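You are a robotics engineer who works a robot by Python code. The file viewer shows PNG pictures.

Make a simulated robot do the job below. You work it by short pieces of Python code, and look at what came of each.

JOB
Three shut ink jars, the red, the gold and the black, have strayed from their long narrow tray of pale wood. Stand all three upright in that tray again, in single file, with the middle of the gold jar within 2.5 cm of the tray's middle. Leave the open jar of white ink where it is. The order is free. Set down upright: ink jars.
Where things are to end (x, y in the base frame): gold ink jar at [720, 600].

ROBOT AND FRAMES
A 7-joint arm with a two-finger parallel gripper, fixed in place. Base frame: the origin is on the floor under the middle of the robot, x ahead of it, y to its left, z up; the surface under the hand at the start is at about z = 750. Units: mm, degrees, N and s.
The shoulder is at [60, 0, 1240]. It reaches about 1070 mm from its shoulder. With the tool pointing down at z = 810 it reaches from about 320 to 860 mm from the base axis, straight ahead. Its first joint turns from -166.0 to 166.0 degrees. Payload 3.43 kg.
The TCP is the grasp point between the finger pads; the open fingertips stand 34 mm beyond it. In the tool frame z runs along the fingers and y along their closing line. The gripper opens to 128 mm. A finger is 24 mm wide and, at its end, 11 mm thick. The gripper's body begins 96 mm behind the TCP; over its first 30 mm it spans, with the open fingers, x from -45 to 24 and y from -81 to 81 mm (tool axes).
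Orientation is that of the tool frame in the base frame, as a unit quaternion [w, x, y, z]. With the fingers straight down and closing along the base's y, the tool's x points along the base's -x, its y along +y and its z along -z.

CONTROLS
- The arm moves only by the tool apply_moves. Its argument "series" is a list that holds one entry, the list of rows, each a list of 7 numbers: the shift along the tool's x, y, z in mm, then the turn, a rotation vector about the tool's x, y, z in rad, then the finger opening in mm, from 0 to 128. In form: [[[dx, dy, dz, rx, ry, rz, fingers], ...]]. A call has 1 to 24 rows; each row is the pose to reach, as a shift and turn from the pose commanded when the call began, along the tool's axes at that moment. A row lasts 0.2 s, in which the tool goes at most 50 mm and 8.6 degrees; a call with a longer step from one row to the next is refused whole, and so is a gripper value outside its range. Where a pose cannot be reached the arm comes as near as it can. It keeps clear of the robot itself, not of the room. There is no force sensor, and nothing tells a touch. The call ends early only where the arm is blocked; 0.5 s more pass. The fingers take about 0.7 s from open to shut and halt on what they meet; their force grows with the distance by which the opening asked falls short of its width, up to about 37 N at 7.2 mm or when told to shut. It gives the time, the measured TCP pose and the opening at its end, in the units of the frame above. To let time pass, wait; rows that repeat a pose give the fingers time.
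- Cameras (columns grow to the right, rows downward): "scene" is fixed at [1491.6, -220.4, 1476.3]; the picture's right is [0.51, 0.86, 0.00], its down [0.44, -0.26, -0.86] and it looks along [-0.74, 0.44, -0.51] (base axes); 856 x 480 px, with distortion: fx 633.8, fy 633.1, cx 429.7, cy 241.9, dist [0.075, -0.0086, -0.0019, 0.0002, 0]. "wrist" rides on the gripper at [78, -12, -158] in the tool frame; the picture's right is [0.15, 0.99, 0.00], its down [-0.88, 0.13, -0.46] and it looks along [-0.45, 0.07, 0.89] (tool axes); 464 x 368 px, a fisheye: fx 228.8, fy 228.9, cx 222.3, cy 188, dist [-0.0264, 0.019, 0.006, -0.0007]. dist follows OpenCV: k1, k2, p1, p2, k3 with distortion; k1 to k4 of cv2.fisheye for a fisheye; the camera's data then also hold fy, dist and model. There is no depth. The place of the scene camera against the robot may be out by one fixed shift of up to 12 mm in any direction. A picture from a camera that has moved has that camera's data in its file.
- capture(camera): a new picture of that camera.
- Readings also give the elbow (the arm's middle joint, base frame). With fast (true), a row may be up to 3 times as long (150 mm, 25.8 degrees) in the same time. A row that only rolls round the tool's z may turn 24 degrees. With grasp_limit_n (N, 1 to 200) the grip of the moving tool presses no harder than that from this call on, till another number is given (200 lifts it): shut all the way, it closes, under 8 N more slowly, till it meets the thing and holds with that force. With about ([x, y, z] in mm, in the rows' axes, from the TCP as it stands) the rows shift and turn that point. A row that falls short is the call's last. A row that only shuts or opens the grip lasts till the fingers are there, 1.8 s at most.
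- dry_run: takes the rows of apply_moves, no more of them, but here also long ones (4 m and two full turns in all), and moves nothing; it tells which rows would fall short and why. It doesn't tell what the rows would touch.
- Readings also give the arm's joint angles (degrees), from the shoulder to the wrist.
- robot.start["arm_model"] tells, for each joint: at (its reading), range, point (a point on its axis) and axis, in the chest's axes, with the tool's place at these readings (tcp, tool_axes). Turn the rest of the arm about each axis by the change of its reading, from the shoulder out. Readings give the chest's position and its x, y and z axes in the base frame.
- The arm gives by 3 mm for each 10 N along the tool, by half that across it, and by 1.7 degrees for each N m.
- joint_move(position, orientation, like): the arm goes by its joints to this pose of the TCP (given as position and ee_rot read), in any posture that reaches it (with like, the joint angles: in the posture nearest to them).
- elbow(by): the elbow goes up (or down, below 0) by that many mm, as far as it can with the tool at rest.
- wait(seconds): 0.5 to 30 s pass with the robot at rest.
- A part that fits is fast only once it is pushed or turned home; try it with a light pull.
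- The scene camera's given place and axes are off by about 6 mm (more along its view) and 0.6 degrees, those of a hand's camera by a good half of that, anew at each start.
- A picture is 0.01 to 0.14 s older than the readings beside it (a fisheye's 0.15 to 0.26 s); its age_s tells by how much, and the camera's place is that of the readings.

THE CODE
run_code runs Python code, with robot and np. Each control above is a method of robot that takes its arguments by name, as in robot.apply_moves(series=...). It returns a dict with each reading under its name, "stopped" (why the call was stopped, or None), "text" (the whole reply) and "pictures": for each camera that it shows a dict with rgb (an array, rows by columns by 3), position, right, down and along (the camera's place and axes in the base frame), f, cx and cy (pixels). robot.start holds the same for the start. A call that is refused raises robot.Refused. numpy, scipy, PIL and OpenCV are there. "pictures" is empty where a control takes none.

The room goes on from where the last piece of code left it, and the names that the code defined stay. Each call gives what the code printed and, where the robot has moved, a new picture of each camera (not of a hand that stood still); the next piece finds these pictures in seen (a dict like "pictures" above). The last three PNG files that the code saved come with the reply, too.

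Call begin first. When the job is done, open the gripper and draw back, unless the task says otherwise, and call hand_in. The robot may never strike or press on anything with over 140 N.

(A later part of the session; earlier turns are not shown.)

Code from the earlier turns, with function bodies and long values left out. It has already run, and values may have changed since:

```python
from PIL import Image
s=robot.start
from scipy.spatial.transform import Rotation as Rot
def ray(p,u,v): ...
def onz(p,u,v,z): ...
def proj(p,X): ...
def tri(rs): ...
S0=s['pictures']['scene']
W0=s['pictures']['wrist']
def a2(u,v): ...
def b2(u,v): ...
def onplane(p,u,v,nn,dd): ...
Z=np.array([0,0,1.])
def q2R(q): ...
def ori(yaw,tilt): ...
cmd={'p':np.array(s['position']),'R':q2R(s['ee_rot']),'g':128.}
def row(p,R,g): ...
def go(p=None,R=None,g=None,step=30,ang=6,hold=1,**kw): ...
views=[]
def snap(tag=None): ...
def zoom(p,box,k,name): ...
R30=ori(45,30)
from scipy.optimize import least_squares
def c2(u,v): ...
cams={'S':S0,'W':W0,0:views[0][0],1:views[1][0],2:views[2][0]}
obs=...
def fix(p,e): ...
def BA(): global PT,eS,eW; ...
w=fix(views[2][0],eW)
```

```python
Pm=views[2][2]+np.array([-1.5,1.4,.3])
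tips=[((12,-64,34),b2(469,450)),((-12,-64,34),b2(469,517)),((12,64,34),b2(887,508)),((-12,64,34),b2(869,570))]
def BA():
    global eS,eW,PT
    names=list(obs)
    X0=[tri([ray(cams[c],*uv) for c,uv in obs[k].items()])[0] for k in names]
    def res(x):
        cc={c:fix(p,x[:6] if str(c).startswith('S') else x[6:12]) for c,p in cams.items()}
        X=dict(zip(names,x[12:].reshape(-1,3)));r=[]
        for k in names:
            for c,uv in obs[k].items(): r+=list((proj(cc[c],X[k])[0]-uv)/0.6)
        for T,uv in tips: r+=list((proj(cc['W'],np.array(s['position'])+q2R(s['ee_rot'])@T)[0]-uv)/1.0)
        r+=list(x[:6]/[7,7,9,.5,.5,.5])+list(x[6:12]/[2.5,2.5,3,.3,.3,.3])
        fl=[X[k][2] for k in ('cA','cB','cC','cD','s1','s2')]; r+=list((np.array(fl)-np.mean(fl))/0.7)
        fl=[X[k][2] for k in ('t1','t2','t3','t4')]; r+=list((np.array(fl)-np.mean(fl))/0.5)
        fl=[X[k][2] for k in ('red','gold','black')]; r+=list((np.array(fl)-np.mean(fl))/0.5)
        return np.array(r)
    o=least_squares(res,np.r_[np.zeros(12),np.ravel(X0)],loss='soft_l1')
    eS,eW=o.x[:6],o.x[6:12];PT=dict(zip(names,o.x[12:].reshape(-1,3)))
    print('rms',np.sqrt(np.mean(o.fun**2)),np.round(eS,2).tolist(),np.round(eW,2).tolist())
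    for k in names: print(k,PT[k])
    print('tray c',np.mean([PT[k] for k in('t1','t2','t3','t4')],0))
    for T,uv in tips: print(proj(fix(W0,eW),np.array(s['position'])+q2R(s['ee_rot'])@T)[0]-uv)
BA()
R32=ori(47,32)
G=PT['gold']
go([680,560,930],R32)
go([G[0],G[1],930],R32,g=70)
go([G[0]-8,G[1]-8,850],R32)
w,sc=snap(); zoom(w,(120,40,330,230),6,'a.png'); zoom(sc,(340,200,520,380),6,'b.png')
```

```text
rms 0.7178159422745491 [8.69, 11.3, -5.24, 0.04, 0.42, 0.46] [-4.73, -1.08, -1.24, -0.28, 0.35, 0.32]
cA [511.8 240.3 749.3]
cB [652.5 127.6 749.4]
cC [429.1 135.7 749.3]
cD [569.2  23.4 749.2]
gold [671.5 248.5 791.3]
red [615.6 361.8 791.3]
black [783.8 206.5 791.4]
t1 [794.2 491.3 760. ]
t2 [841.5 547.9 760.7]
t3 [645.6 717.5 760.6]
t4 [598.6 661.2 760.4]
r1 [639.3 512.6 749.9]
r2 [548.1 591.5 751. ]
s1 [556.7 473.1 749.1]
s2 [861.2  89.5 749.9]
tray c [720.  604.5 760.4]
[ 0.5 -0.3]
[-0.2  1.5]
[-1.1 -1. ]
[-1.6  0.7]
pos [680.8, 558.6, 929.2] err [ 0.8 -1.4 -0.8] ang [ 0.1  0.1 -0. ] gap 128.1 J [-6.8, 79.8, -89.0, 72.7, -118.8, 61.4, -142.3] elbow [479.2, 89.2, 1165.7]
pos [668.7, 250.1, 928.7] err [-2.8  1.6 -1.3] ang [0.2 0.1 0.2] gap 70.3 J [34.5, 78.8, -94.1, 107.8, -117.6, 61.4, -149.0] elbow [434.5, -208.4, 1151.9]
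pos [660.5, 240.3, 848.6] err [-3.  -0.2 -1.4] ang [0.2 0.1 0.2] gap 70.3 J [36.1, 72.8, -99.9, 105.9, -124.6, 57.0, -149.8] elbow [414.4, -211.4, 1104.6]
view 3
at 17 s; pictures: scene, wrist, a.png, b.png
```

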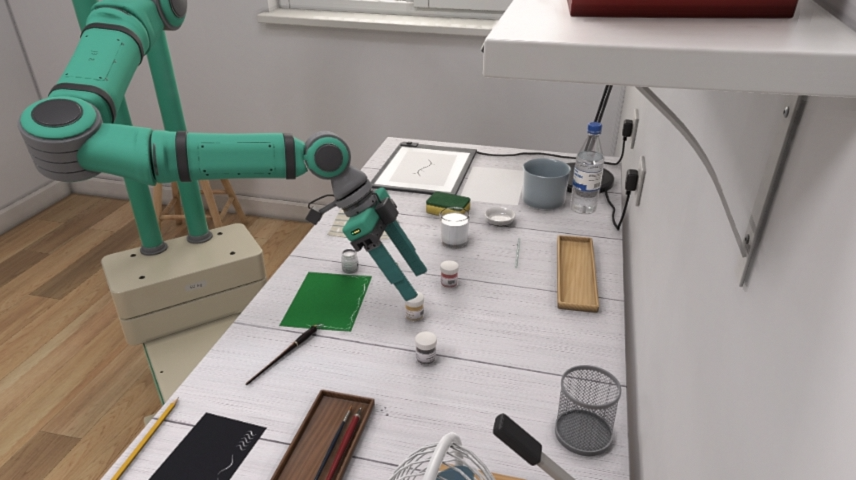

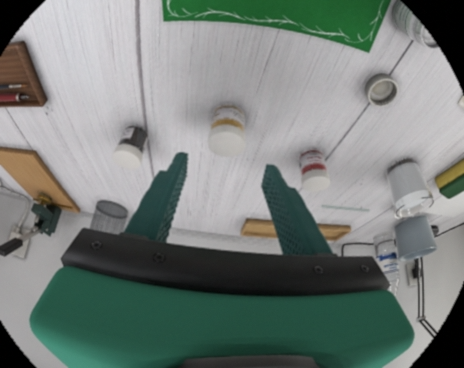

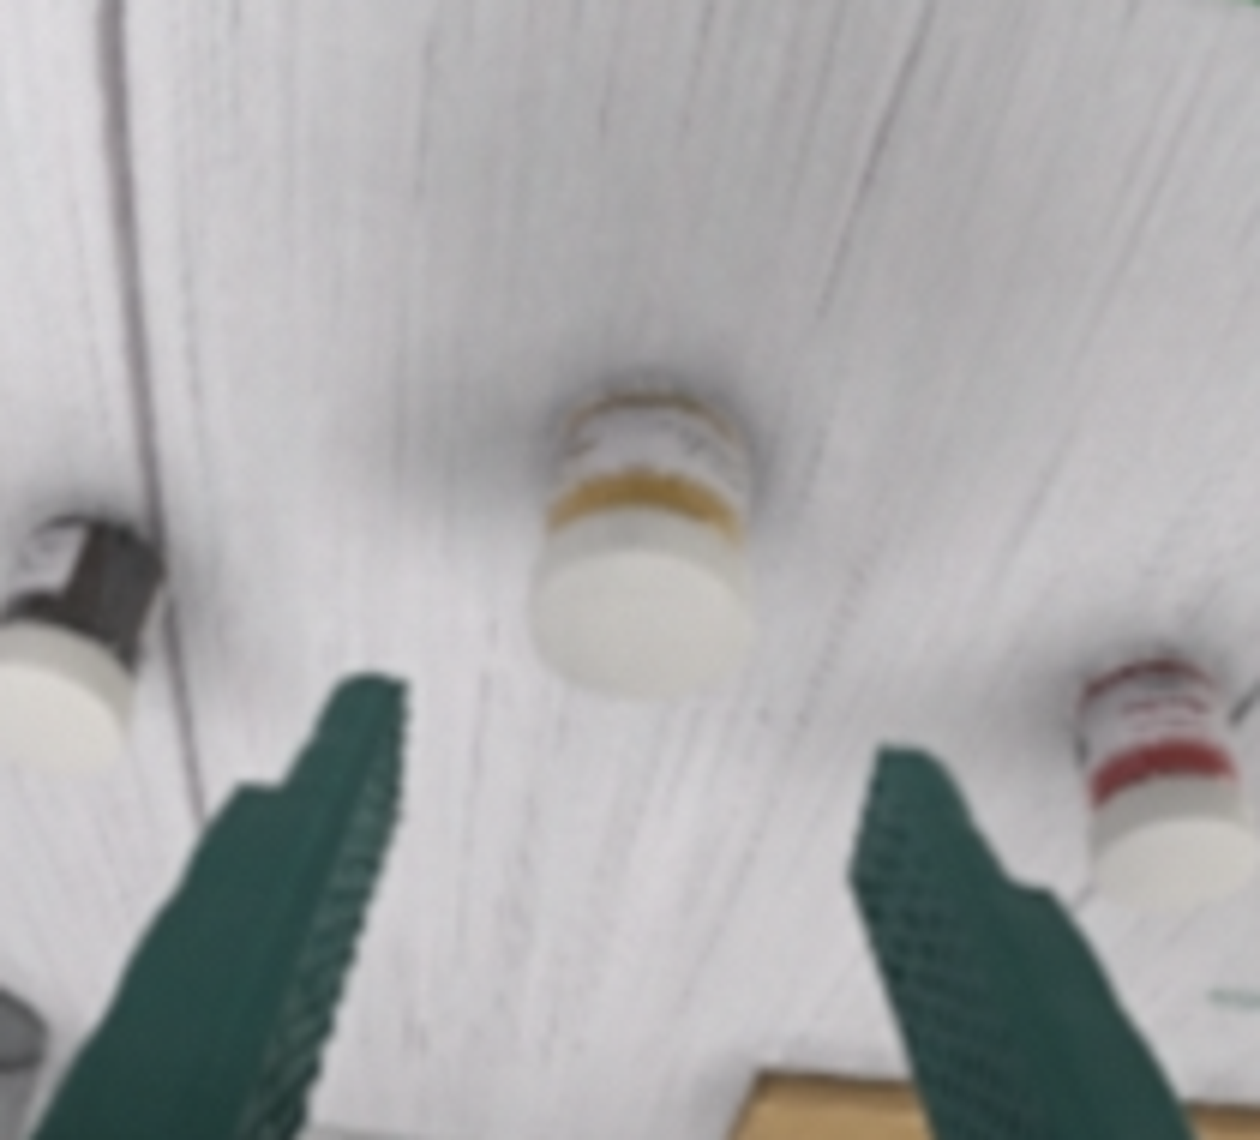

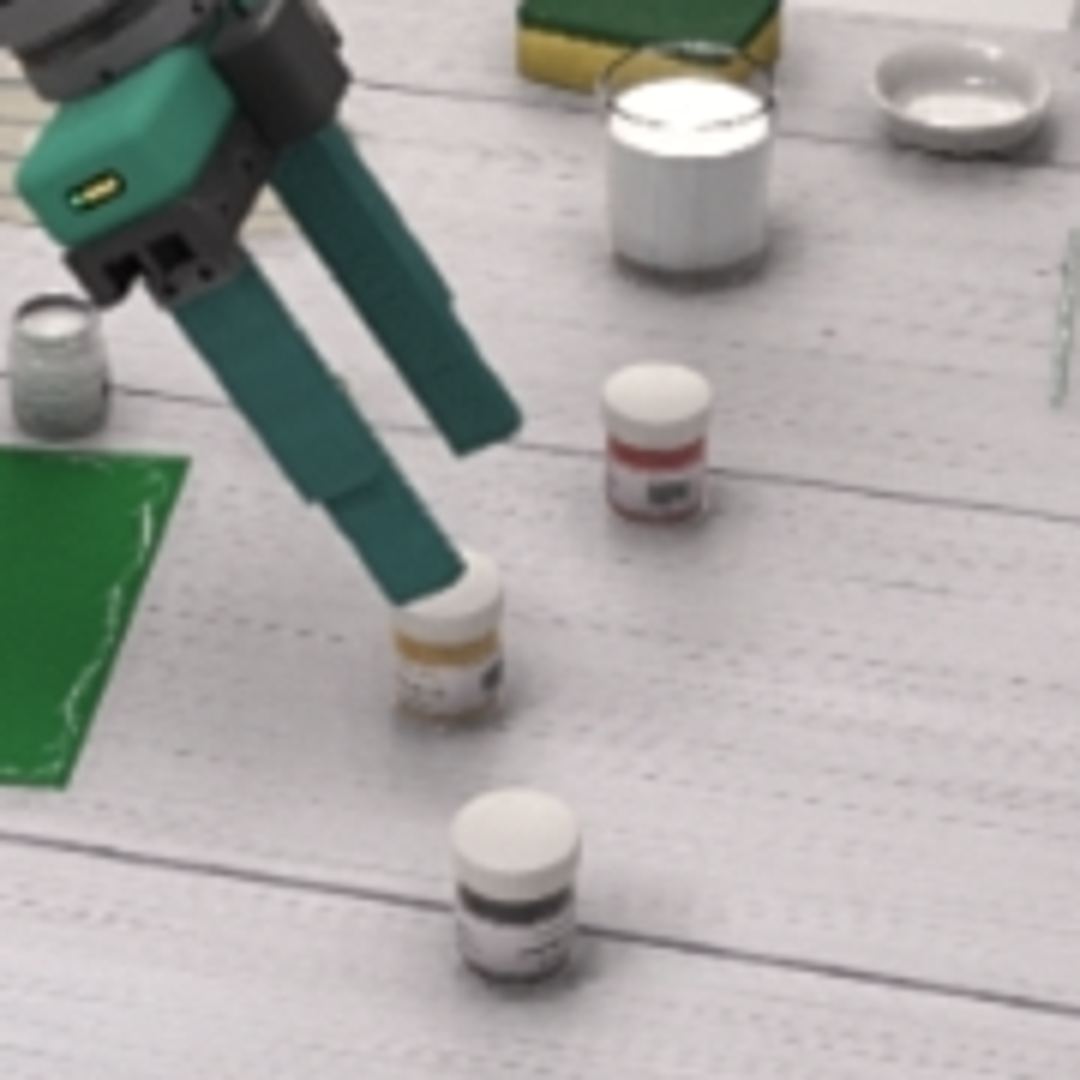

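```python
def zz(box,k): return lambda u,v:(box[0]+(u+.5)/k-.5,box[1]+(v+.5)/k-.5)
f=zz((120,40),6)
cams[3]=views[3][0]
obs['gold'][3]=f(642,626); obs['red'][3]=f(1176,863); obs['black'][3]=(128.0,158.0); obs['cB'][3]=(163.5,20.5); obs['cA'][3]=(368.5,51.5)
BA()
w=fix(views[3][0],eW)
print(onz(w,*f(532,610),791),onz(w,*f(753,640),791),onz(w,*f(642,626),791),onz(w,*f(650,392),750))
n47=np.array([np.cos(np.radians(47)),np.sin(np.radians(47)),0])
def goc(p,R=None,**kw):
    # go, then take out the remaining position error
    p=np.array(p,float); r=go(p,R,**kw); r=robot.wait(seconds=0.5)
    e=np.array(r['position'])-p
    if np.linalg.norm(e)>1.0: r=go(cmd['p']-e,hold=2); r=robot.wait(seconds=0.5)
    print('  final',r['position'],'aim',p); return r
G=PT['gold'].copy(); Pg=np.array([G[0],G[1],797])-11*n47
goc(Pg+Z*12,step=12)
w,sc=snap(); zoom(w,(120,70,330,260),5,'a.png'); zoom(sc,(340,200,520,380),6,'b.png')
```

```text
rms 0.8157715551262973 [9.65, 8.97, -3.8, -0.03, 0.37, 0.45] [-5.41, -1.36, -1.18, -0.32, 0.49, 0.32]
cA [511.4 240.2 750.1]
cB [652.  128.1 750. ]
cC [429.1 135.6 750. ]
cD [569.1  23.7 750. ]
gold [670.9 248.9 791.7]
red [614.8 362.4 791.7]
black [781.7 207.7 791.4]
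t1 [793.5 491.2 760.8]
t2 [840.6 547.8 761.4]
t3 [645.3 716.7 761.3]
t4 [598.5 660.4 761.2]
r1 [639.2 512.1 750.9]
r2 [548.  590.8 751.8]
s1 [556.3 472.8 749.7]
s2 [860.4  90.1 750.5]
tray c [719.5 604.  761.2]
[ 0.7 -0.2]
[-0.1  1.6]
[-1.  -0.9]
[-1.5  0.8]
[684.1 238.3 791. ] [657.5 262.9 791. ] [671.2 250.8 791. ] [662.5 237.  750. ]
pos [663.3, 242.3, 808.7] err [-0.1  1.4 -0.3] ang [0.2 0.1 0.2] gap 70.3 J [35.6, 69.7, -102.1, 103.0, -127.7, 54.7, -150.6] elbow [409.8, -201.0, 1081.5]
pos [663.2, 239.4, 809.9] err [-0.3 -0.3  0.5] ang [0.2 0.1 0.1] gap 70.3 J [35.8, 69.8, -102.1, 103.1, -127.5, 54.7, -150.7] elbow [412.3, -204.1, 1079.3]
  final [661.9, 240.9, 808.7] aim [663.4 240.9 809. ]
view 4
at 21 s; pictures: scene, wrist, a.png, b.png
```

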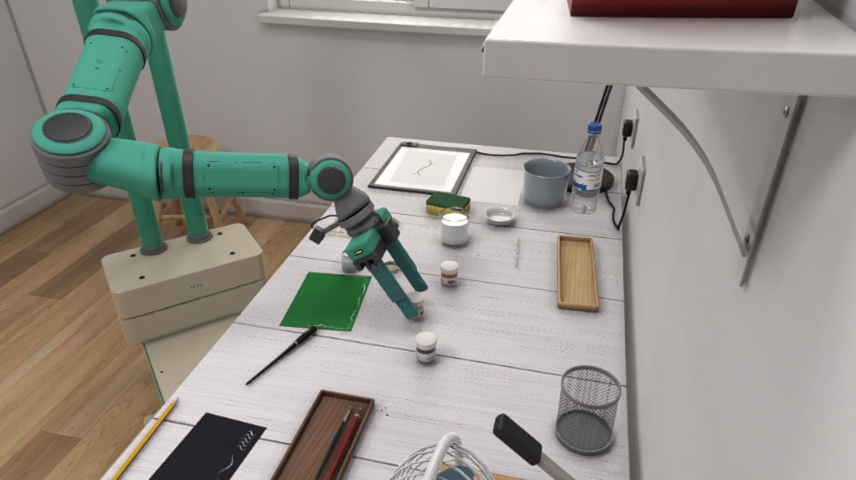

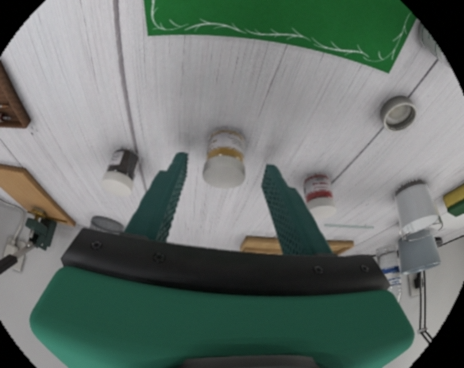

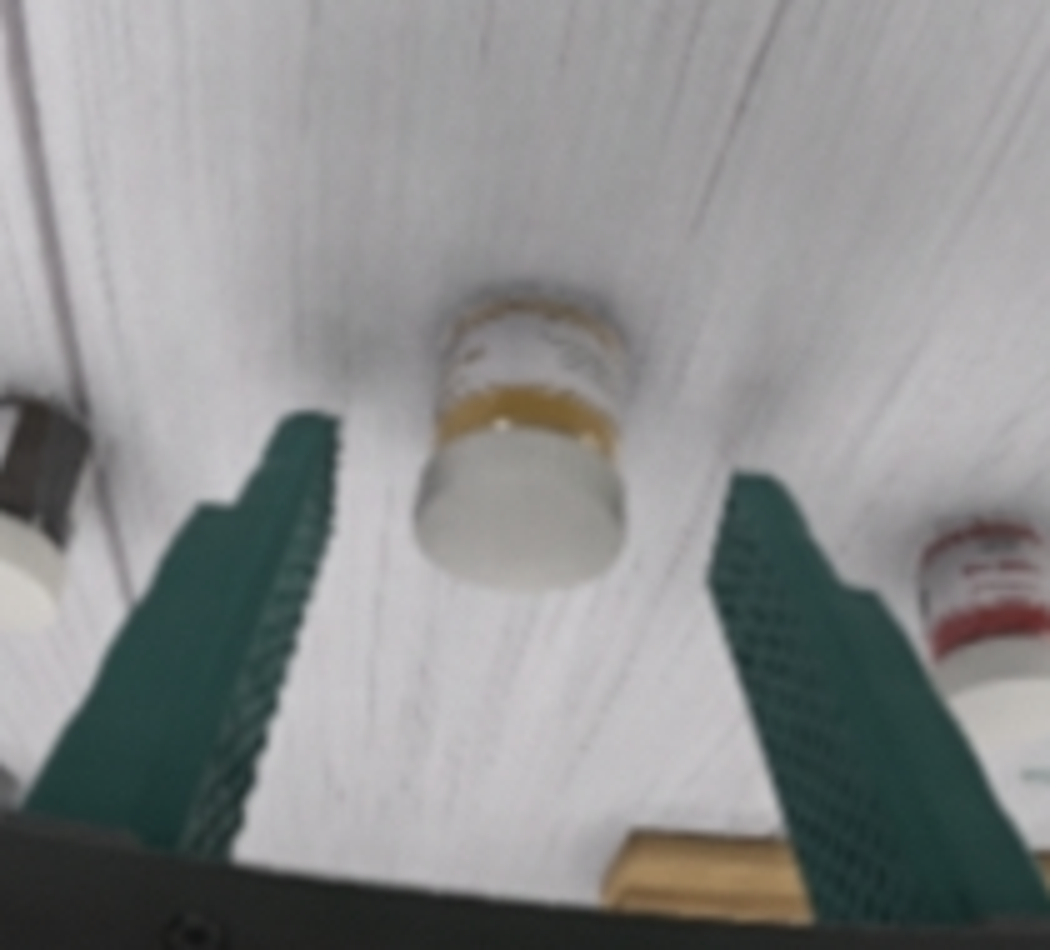

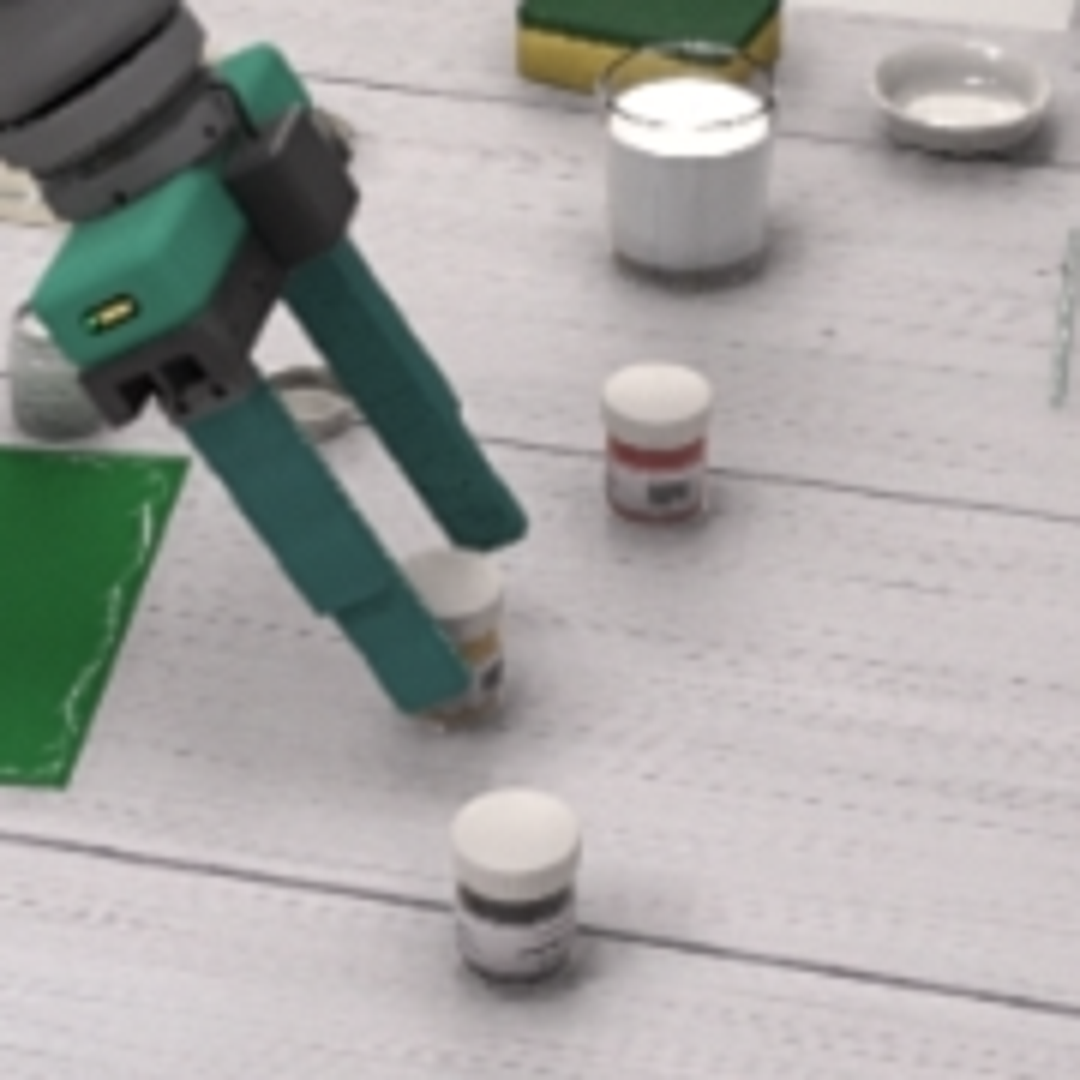

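```python
w=fix(views[4][0],eW); f=zz((120,70),5)
print(onz(w,*f(519,530),791.6))
go(cmd['p']+[1,0.5,-11.5],step=6)
go(g=46,hold=2)
r=go(g=0,hold=0,grasp_limit_n=18)
r=robot.wait(seconds=0.7);print(r['text']); grip=np.array(r['position'])
w,sc=snap(); zoom(w,(120,70,330,260),5,'a.png'); zoom(sc,(340,200,520,380),6,'b.png')
```

```text
[673.9 248.5 791.6]
pos [665.1, 239.7, 797.0] err [ 0.6 -0.5 -0.9] ang [ 0.1  0.1 -0. ] gap 70.3 J [35.8, 69.1, -102.9, 102.0, -128.2, 53.6, -151.1] elbow [410.9, -204.4, 1075.2]
pos [665.0, 239.5, 796.5] err [ 0.5 -0.7 -1.4] ang [ 0.1  0.1 -0. ] gap 46.0 J [35.7, 69.0, -102.9, 101.9, -128.2, 53.6, -151.1] elbow [410.9, -204.4, 1075.2]
pos [665.1, 240.0, 797.3] err [ 0.6 -0.2 -0.6] ang [ 0.1  0.1 -0. ] gap 35.6 J [35.7, 69.1, -102.9, 102.0, -128.2, 53.6, -151.0] elbow [410.9, -204.4, 1075.2]
time_s: 24.8
position: [665.0, 240.0, 797.3]
ee_rot: [0.252, -0.383, 0.882, 0.111]
finger_gap: 35.5
joint angles: [35.7, 69.1, -102.9, 102.0, -128.2, 53.6, -151.0]
elbow: [410.9, -204.4, 1075.2]
chest position: [58.1, -0.3, 1239.8]
chest axes: [[1.0, -0.0002, 0.0001], [0.0002, 1.0, 0.0], [-0.0001, 0.0, 1.0]]
view 5
at 25 s; pictures: scene, wrist, a.png, b.png
```

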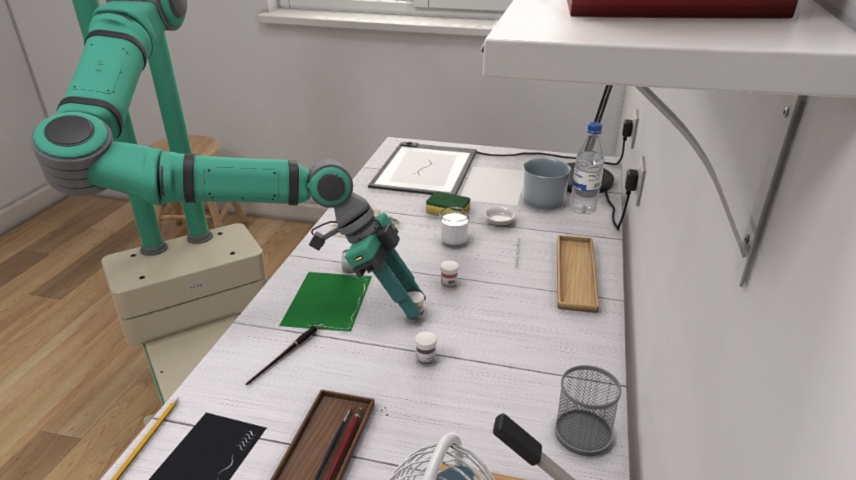

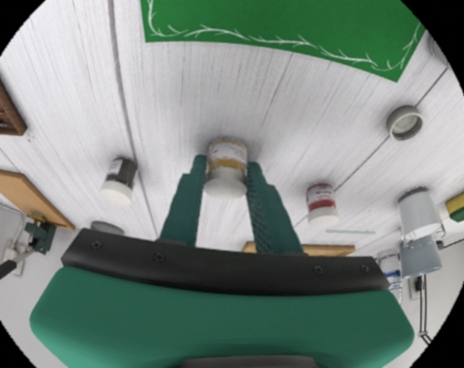

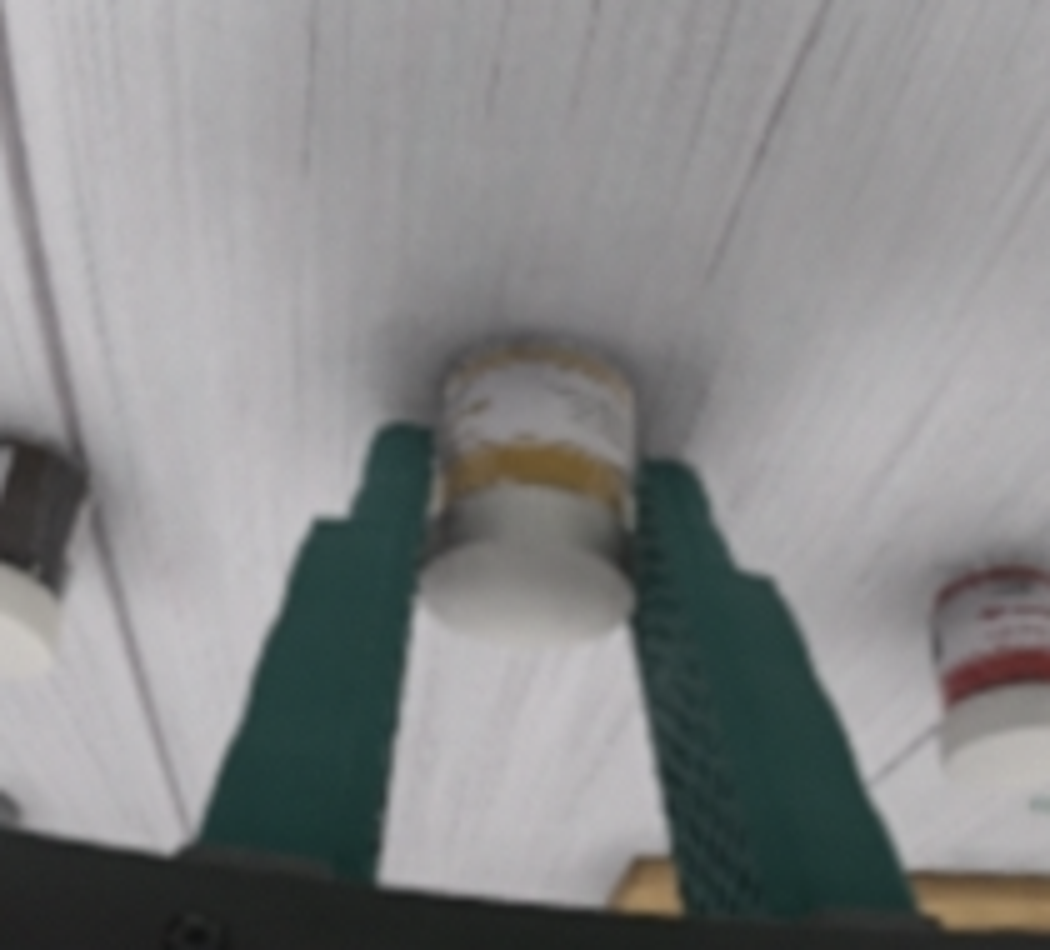

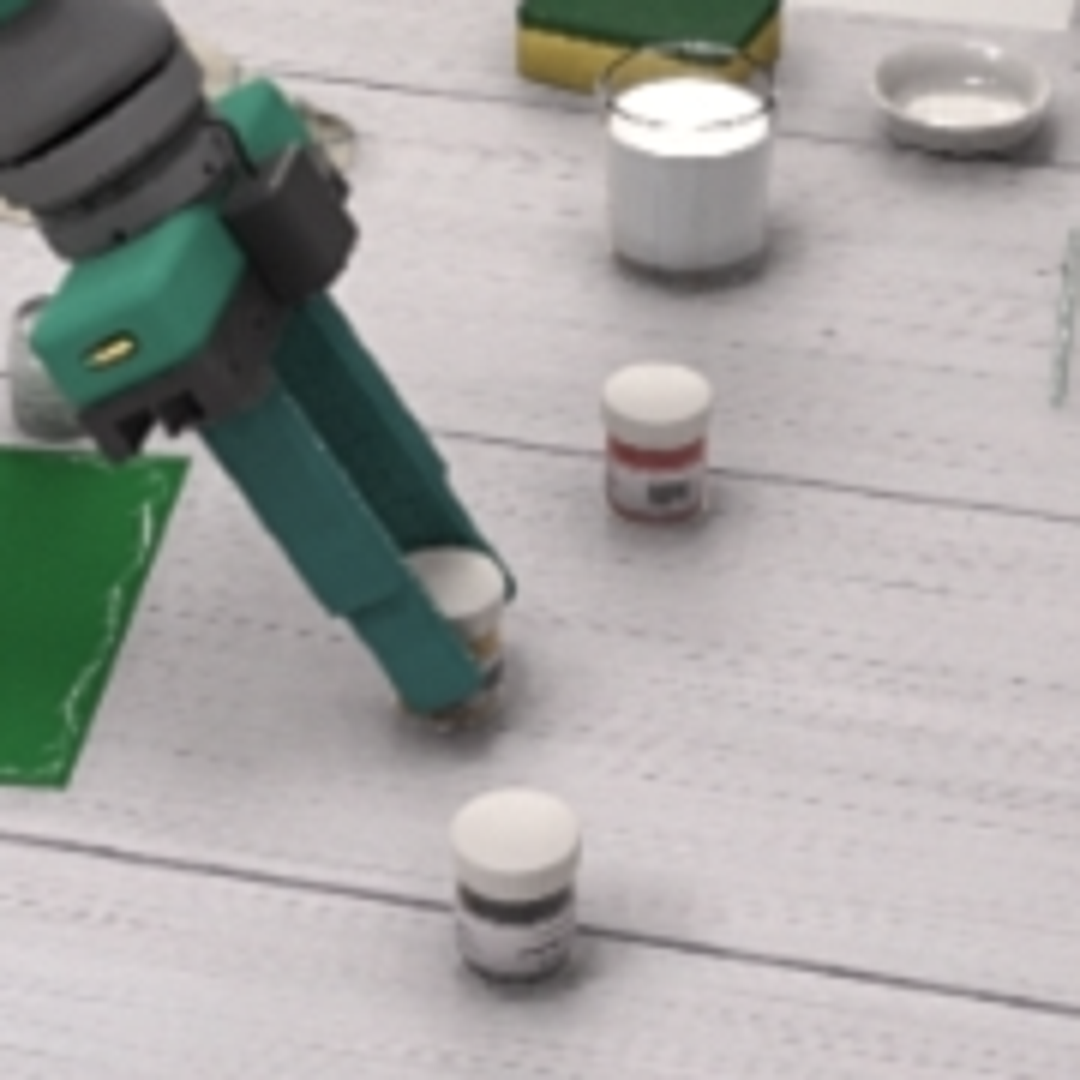

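```python
go(cmd['p']+Z*20,step=10,hold=0)
go(cmd['p']+Z*75,step=25)
TC=np.array([720,602.5,0]); ax=(PT['t1']-PT['t4']+PT['t2']-PT['t3']);ax[2]=0;ax/=np.linalg.norm(ax)
Pp=TC-11.5*n47
go(Pp+Z*890,step=25)
goc(Pp+Z*825,step=15)
w,sc=snap(); zoom(w,(90,70,370,260),5,'a.png'); zoom(sc,(500,180,660,340),6,'b.png')
zoom(views[2][0],(110,85,350,180),6,'c.png')
```

```text
pos [662.1, 240.7, 818.1] err [-2.4  0.5  0.2] ang [0.1 0.1 0.1] gap 35.5 J [35.7, 70.7, -101.9, 103.5, -126.7, 54.8, -150.4] elbow [412.9, -205.1, 1088.8]
pos [664.1, 240.9, 893.3] err [-0.4  0.7  0.4] ang [0.2 0.2 0. ] gap 35.5 J [35.8, 76.5, -97.0, 107.9, -120.7, 59.3, -149.1] elbow [425.2, -213.2, 1129.9]
pos [710.6, 594.3, 891.1] err [-1.6  0.2  1.1] ang [ 0.2  0.1 -0.1] gap 35.5 J [-14.5, 77.6, -88.3, 56.8, -116.7, 56.0, -150.0] elbow [461.4, 145.6, 1148.2]
pos [711.3, 593.1, 824.1] err [-0.9 -1.  -0.9] ang [0.2 0.2 0. ] gap 35.5 J [-16.6, 72.7, -88.5, 50.8, -118.8, 51.0, -152.3] elbow [446.4, 155.5, 1110.9]
pos [710.4, 594.5, 822.7] err [-3.2 -0.4 -2.3] ang [0.2 0.2 0. ] gap 35.5 J [-16.9, 72.8, -88.5, 50.6, -118.6, 50.9, -152.4] elbow [444.7, 157.4, 1111.1]
  final [710.3, 594.5, 822.6] aim [712.2 594.1 825. ]
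view 6
at 34 s; pictures: scene, wrist, a.png, b.png, c.png
```

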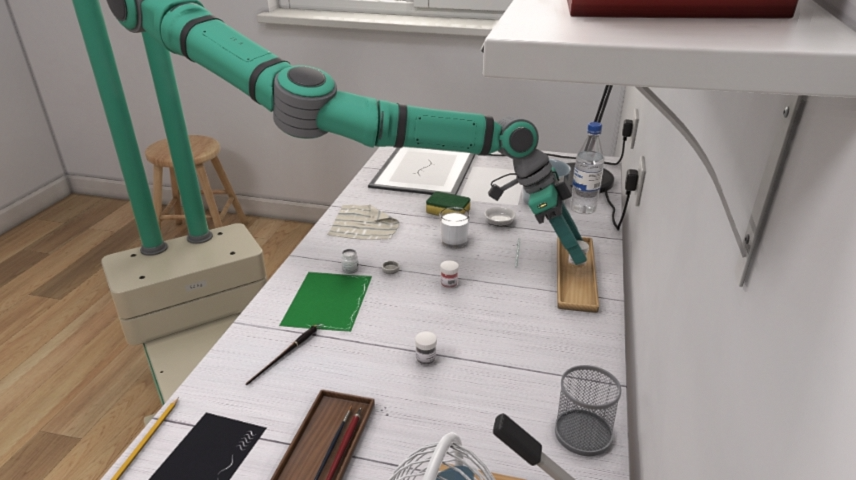

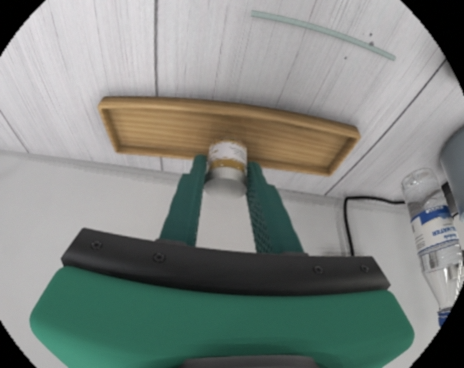

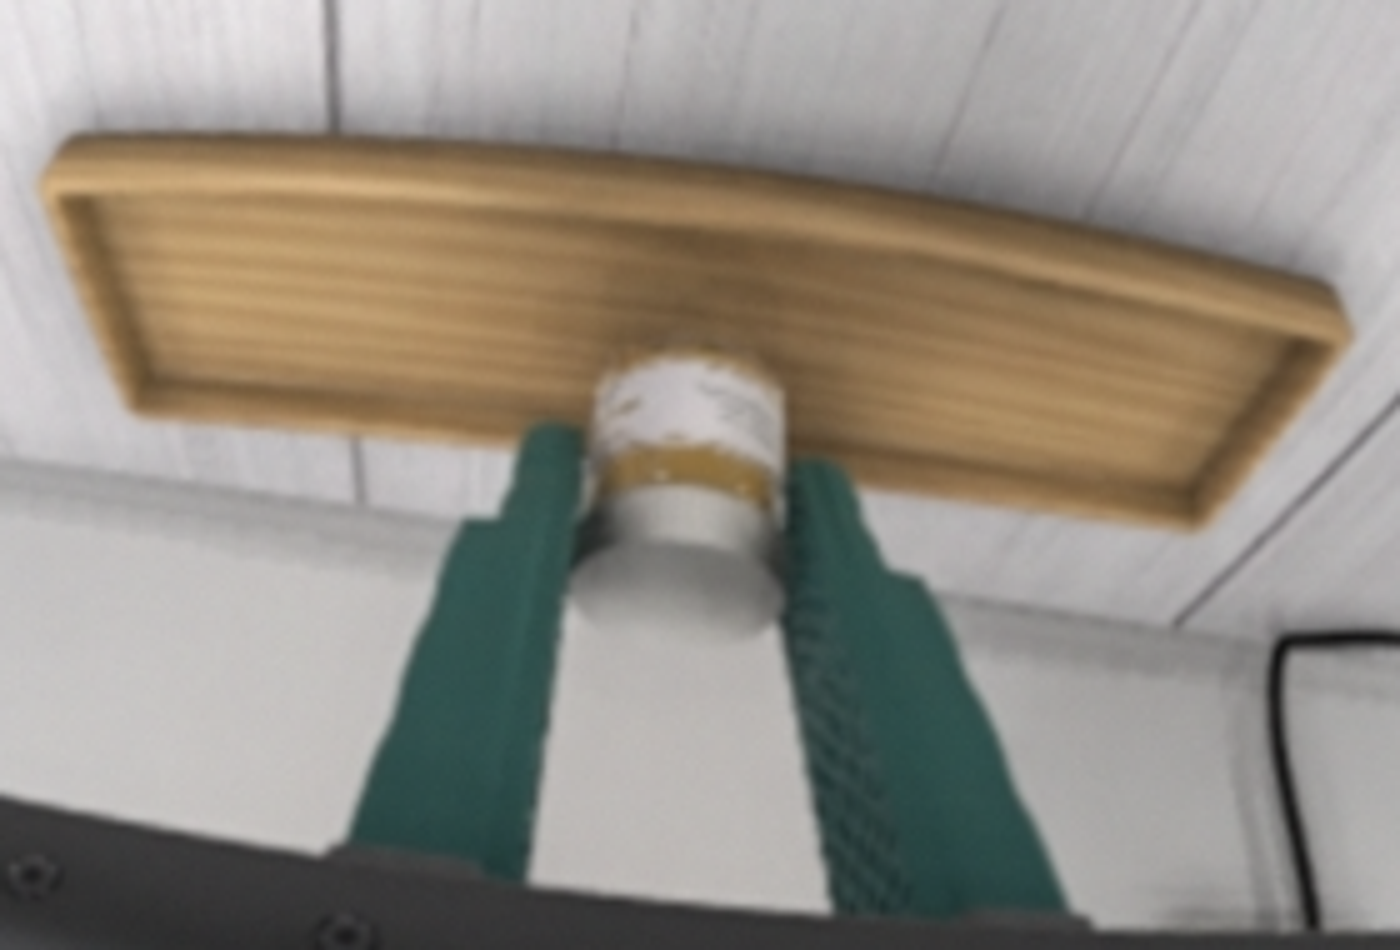

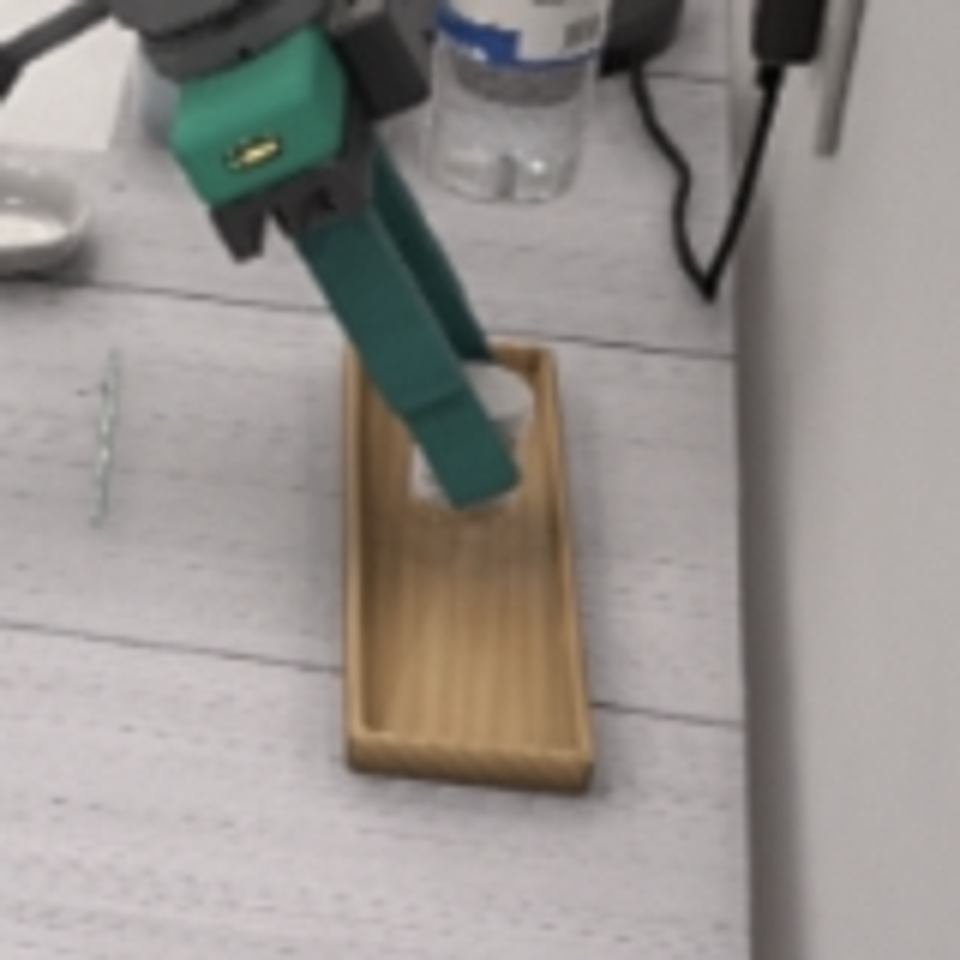

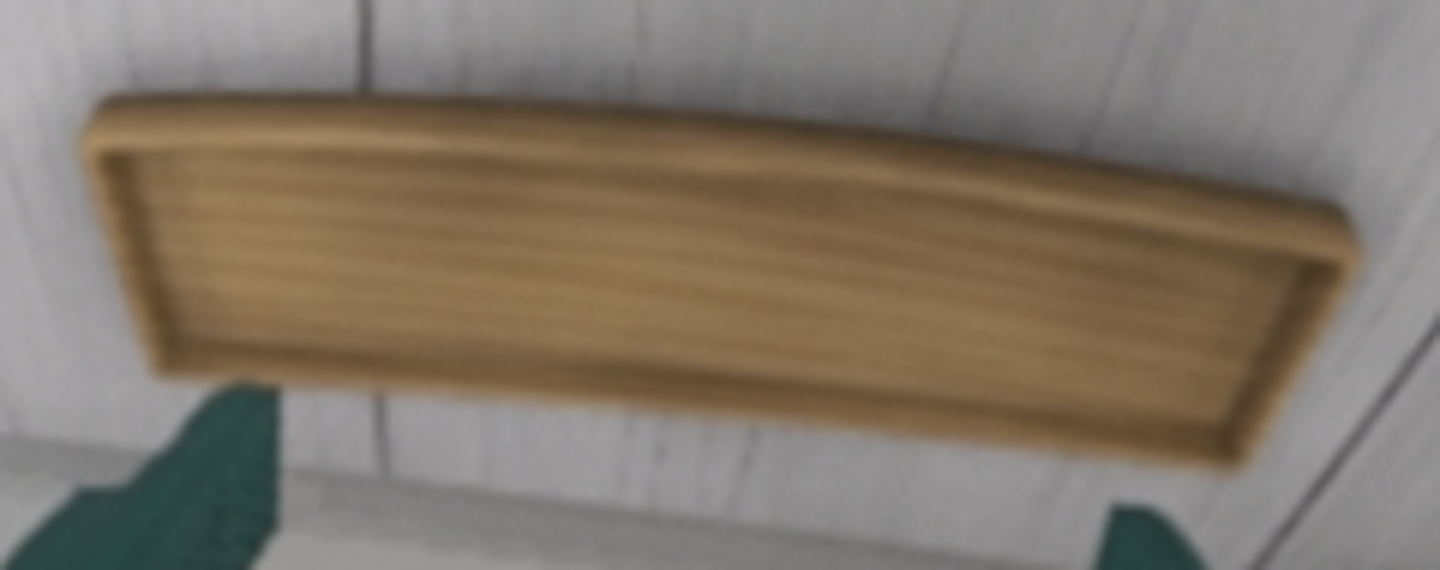

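```python
w=fix(views[6][0],eW); f=zz((90,70),5); w2=fix(views[2][0],eW); f2=zz((110,85),6)
cs=[onz(w,*f(*uv),762) for uv in [(38,185),(130,415),(1208,532),(1355,335)]]
print(np.array(cs),np.mean(cs,0))
nt=np.array([-ax[1],ax[0],0])
for ww,ff,top,fl,nb,ntp in [(w,f,(1000,485),(1000,462),(400,136),(400,176)),(w2,f2,(800,405),(800,380),(500,100),(500,135))]:
    A=onz(ww,*ff(*top),762); B=onplane(ww,*ff(*fl),nt,A@nt); C=onz(ww,*ff(*nb),750); D=onplane(ww,*ff(*ntp),nt,C@nt)
    print(A,B,C,D)
go([713.3,595,808],step=6)
r=robot.wait(seconds=0.5);print(r['position'])
for z in (804,802,800):
    go([713.3,595,z],hold=2)
w,sc=snap(); zoom(w,(90,70,370,260),5,'a.png'); zoom(sc,(500,180,660,340),6,'b.png')
```

```text
[[797.7 492.8 762. ]
 [844.7 547.4 762. ]
 [645.5 720.5 762. ]
 [598.4 663.8 762. ]] [721.6 606.1 762. ]
[686.  676.4 762. ] [685.4 676.9 755.3] [741.  537.1 750. ] [738.9 538.9 761.8]
[724.2 640.6 762. ] [724.2 640.5 754.4] [729.8 546.  750. ] [728.4 547.2 761.4]
pos [711.9, 595.3, 808.2] err [-1.4  0.3  0.2] ang [-0.1  0.1  0.1] gap 35.5 J [-17.9, 71.8, -88.7, 48.2, -118.4, 49.3, -153.5] elbow [441.6, 164.6, 1107.7]
[712.1, 595.2, 808.3]
pos [713.4, 595.0, 803.1] err [ 0.1  0.  -0.9] ang [ 0.1  0.1 -0. ] gap 35.5 J [-18.1, 71.5, -88.8, 47.5, -118.3, 48.9, -153.7] elbow [436.8, 165.0, 1102.3]
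pos [713.0, 594.9, 803.4] err [-0.3 -0.1  1.4] ang [0.2 0.  0.2] gap 35.5 J [-17.9, 71.5, -88.9, 48.0, -118.6, 48.8, -153.5] elbow [438.2, 164.8, 1105.3]
pos [713.1, 594.9, 803.3] err [-0.2 -0.1  3.3] ang [0.2 0.1 0.1] gap 35.5 J [-17.9, 71.4, -88.9, 48.0, -118.6, 48.8, -153.4] elbow [440.5, 164.6, 1100.3]
view 7
at 39 s; pictures: scene, wrist, a.png, b.png
```

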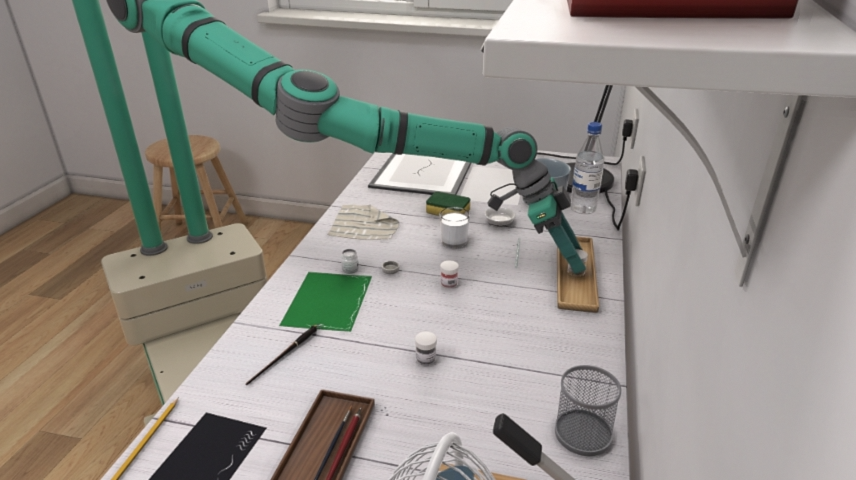

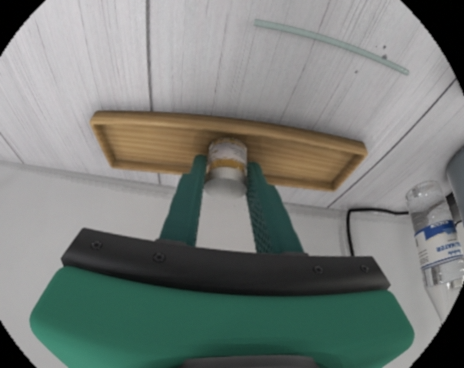

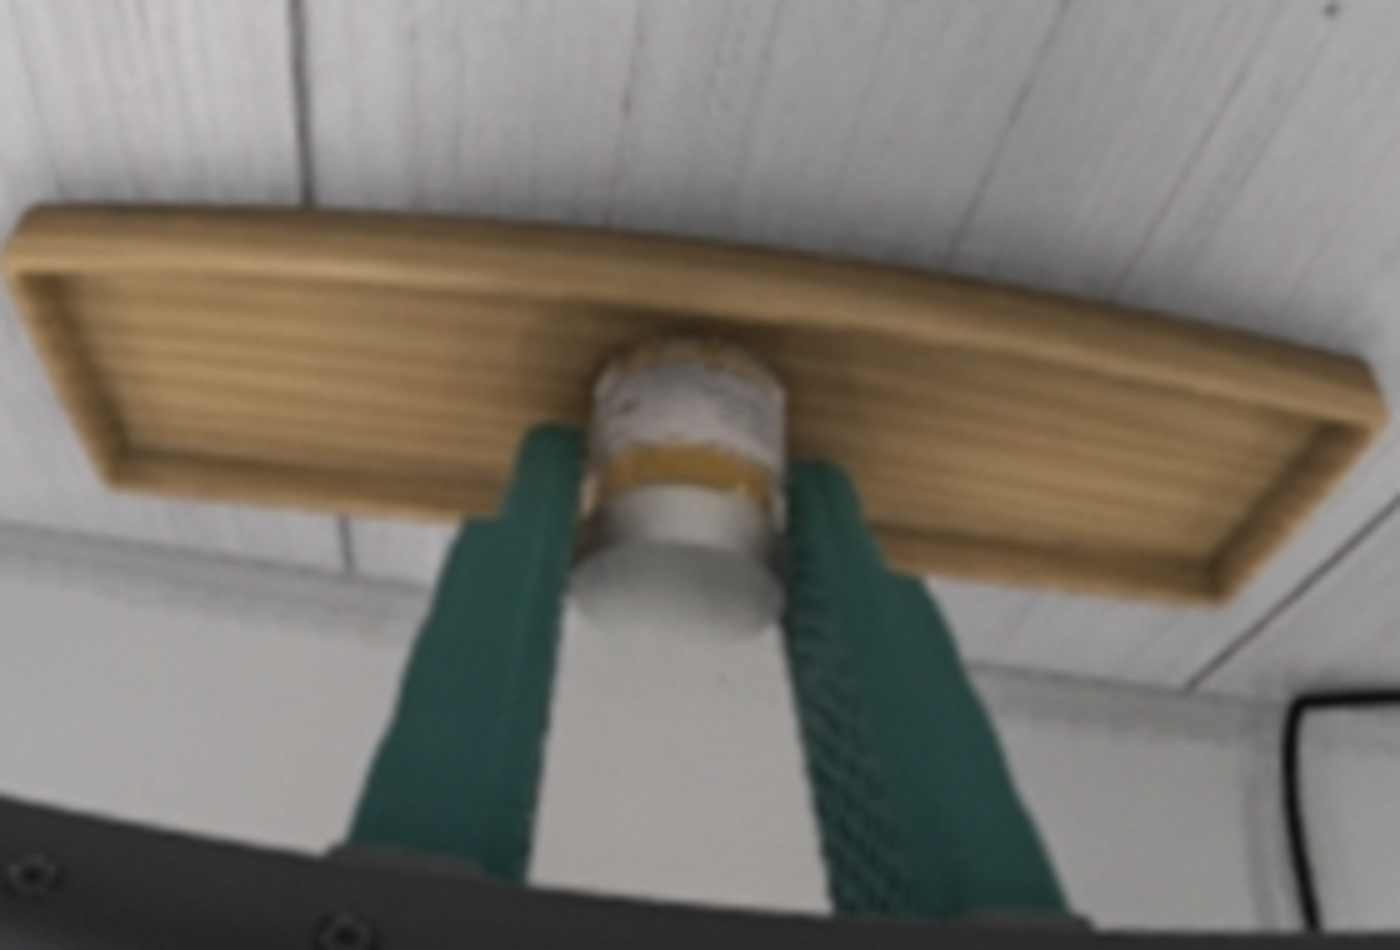

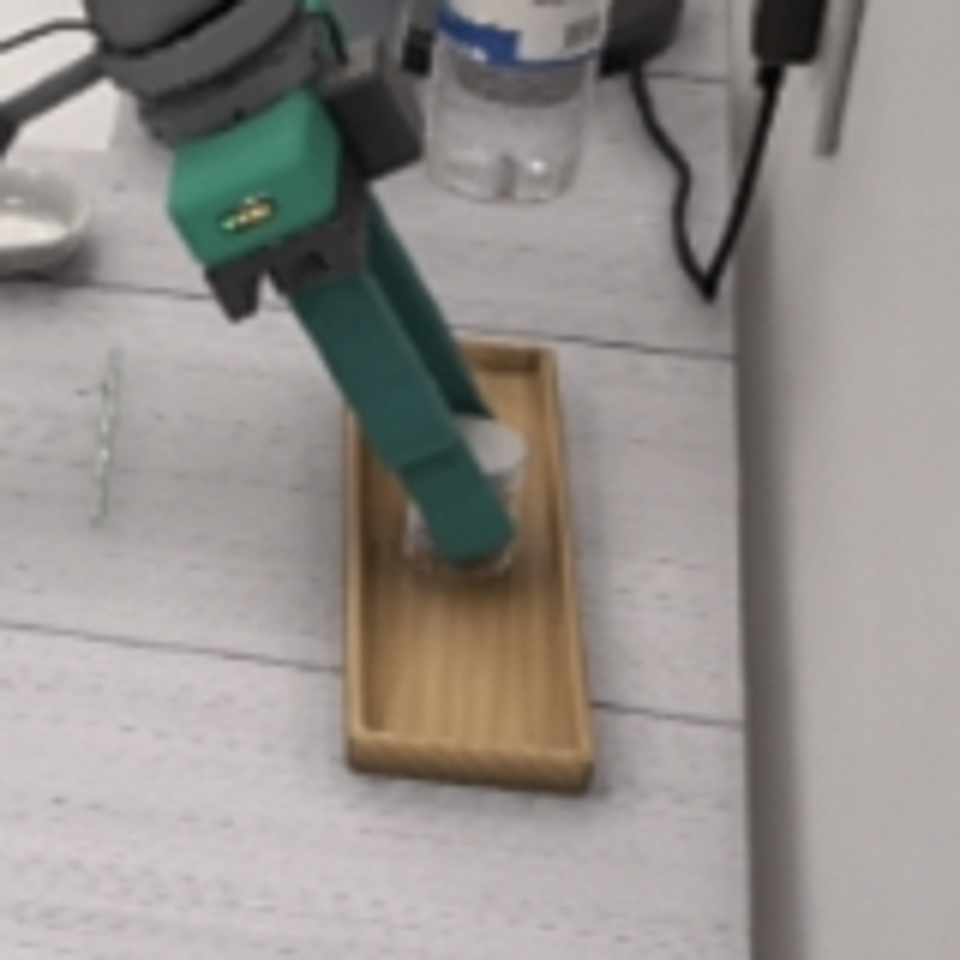

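```python
go([713.3,595,802.5],hold=1)
go(g=44,hold=2); go(g=62,hold=2)
go(cmd['p']+Z*55-n47*12,step=12)
w,sc=snap(); zoom(w,(90,50,370,240),4,'c.png')
go(cmd['p']+Z*40-n47*30)
Rr=PT['red']; Pg=np.array([Rr[0],Rr[1],797.3])-11*n47
go([Pg[0],Pg[1],900],g=70)
go(Pg+Z*45,step=20)
w,sc=snap(); zoom(w,(120,70,330,260),5,'a.png'); zoom(sc,(380,180,620,340),5,'b.png')
print((proj(fix(w,eW),Rr)[0]-[120,70]+.5)*5-.5)
```

```text
pos [713.5, 595.0, 803.4] err [0.2 0.  0.9] ang [ 0.1  0.1 -0. ] gap 35.5 J [-17.9, 71.5, -88.9, 47.7, -118.3, 48.8, -153.7] elbow [438.4, 167.4, 1101.8]
pos [713.3, 595.1, 803.2] err [0.  0.1 0.7] ang [ 0.1  0.1 -0. ] gap 43.8 J [-18.0, 71.5, -88.9, 47.8, -118.4, 48.8, -153.5] elbow [438.4, 167.4, 1101.8]
pos [712.6, 595.2, 803.8] err [-0.7  0.2  1.3] ang [ 0.1  0.1 -0. ] gap 61.6 J [-18.3, 71.5, -88.9, 47.4, -118.3, 48.8, -153.7] elbow [437.9, 168.4, 1103.7]
pos [703.4, 587.4, 857.0] err [-1.7  1.2 -0.5] ang [ 0.1  0.1 -0. ] gap 61.6 J [-13.7, 75.2, -89.5, 57.6, -118.9, 54.1, -148.6] elbow [457.9, 138.3, 1128.8]
view 8
pos [682.4, 561.5, 897.1] err [-2.3 -2.8 -0.4] ang [0.2 0.1 0. ] gap 61.6 J [-7.6, 77.1, -89.2, 70.2, -121.0, 59.5, -143.1] elbow [473.8, 96.4, 1143.3]
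pos [607.8, 355.6, 899.2] err [ 0.5  1.3 -0.8] ang [ 0.1  0.1 -0. ] gap 69.7 J [22.8, 75.5, -95.8, 109.6, -127.8, 65.7, -134.4] elbow [461.0, -126.9, 1123.5]
pos [609.3, 352.4, 841.2] err [ 2.  -1.9 -1.1] ang [ 0.1  0.1 -0.3] gap 69.7 J [23.2, 71.3, -99.9, 106.8, -132.8, 62.1, -134.8] elbow [452.2, -125.2, 1096.4]
view 9
[540.3 390.4]
at 51 s; pictures: scene, wrist, c.png, a.png, b.png
```

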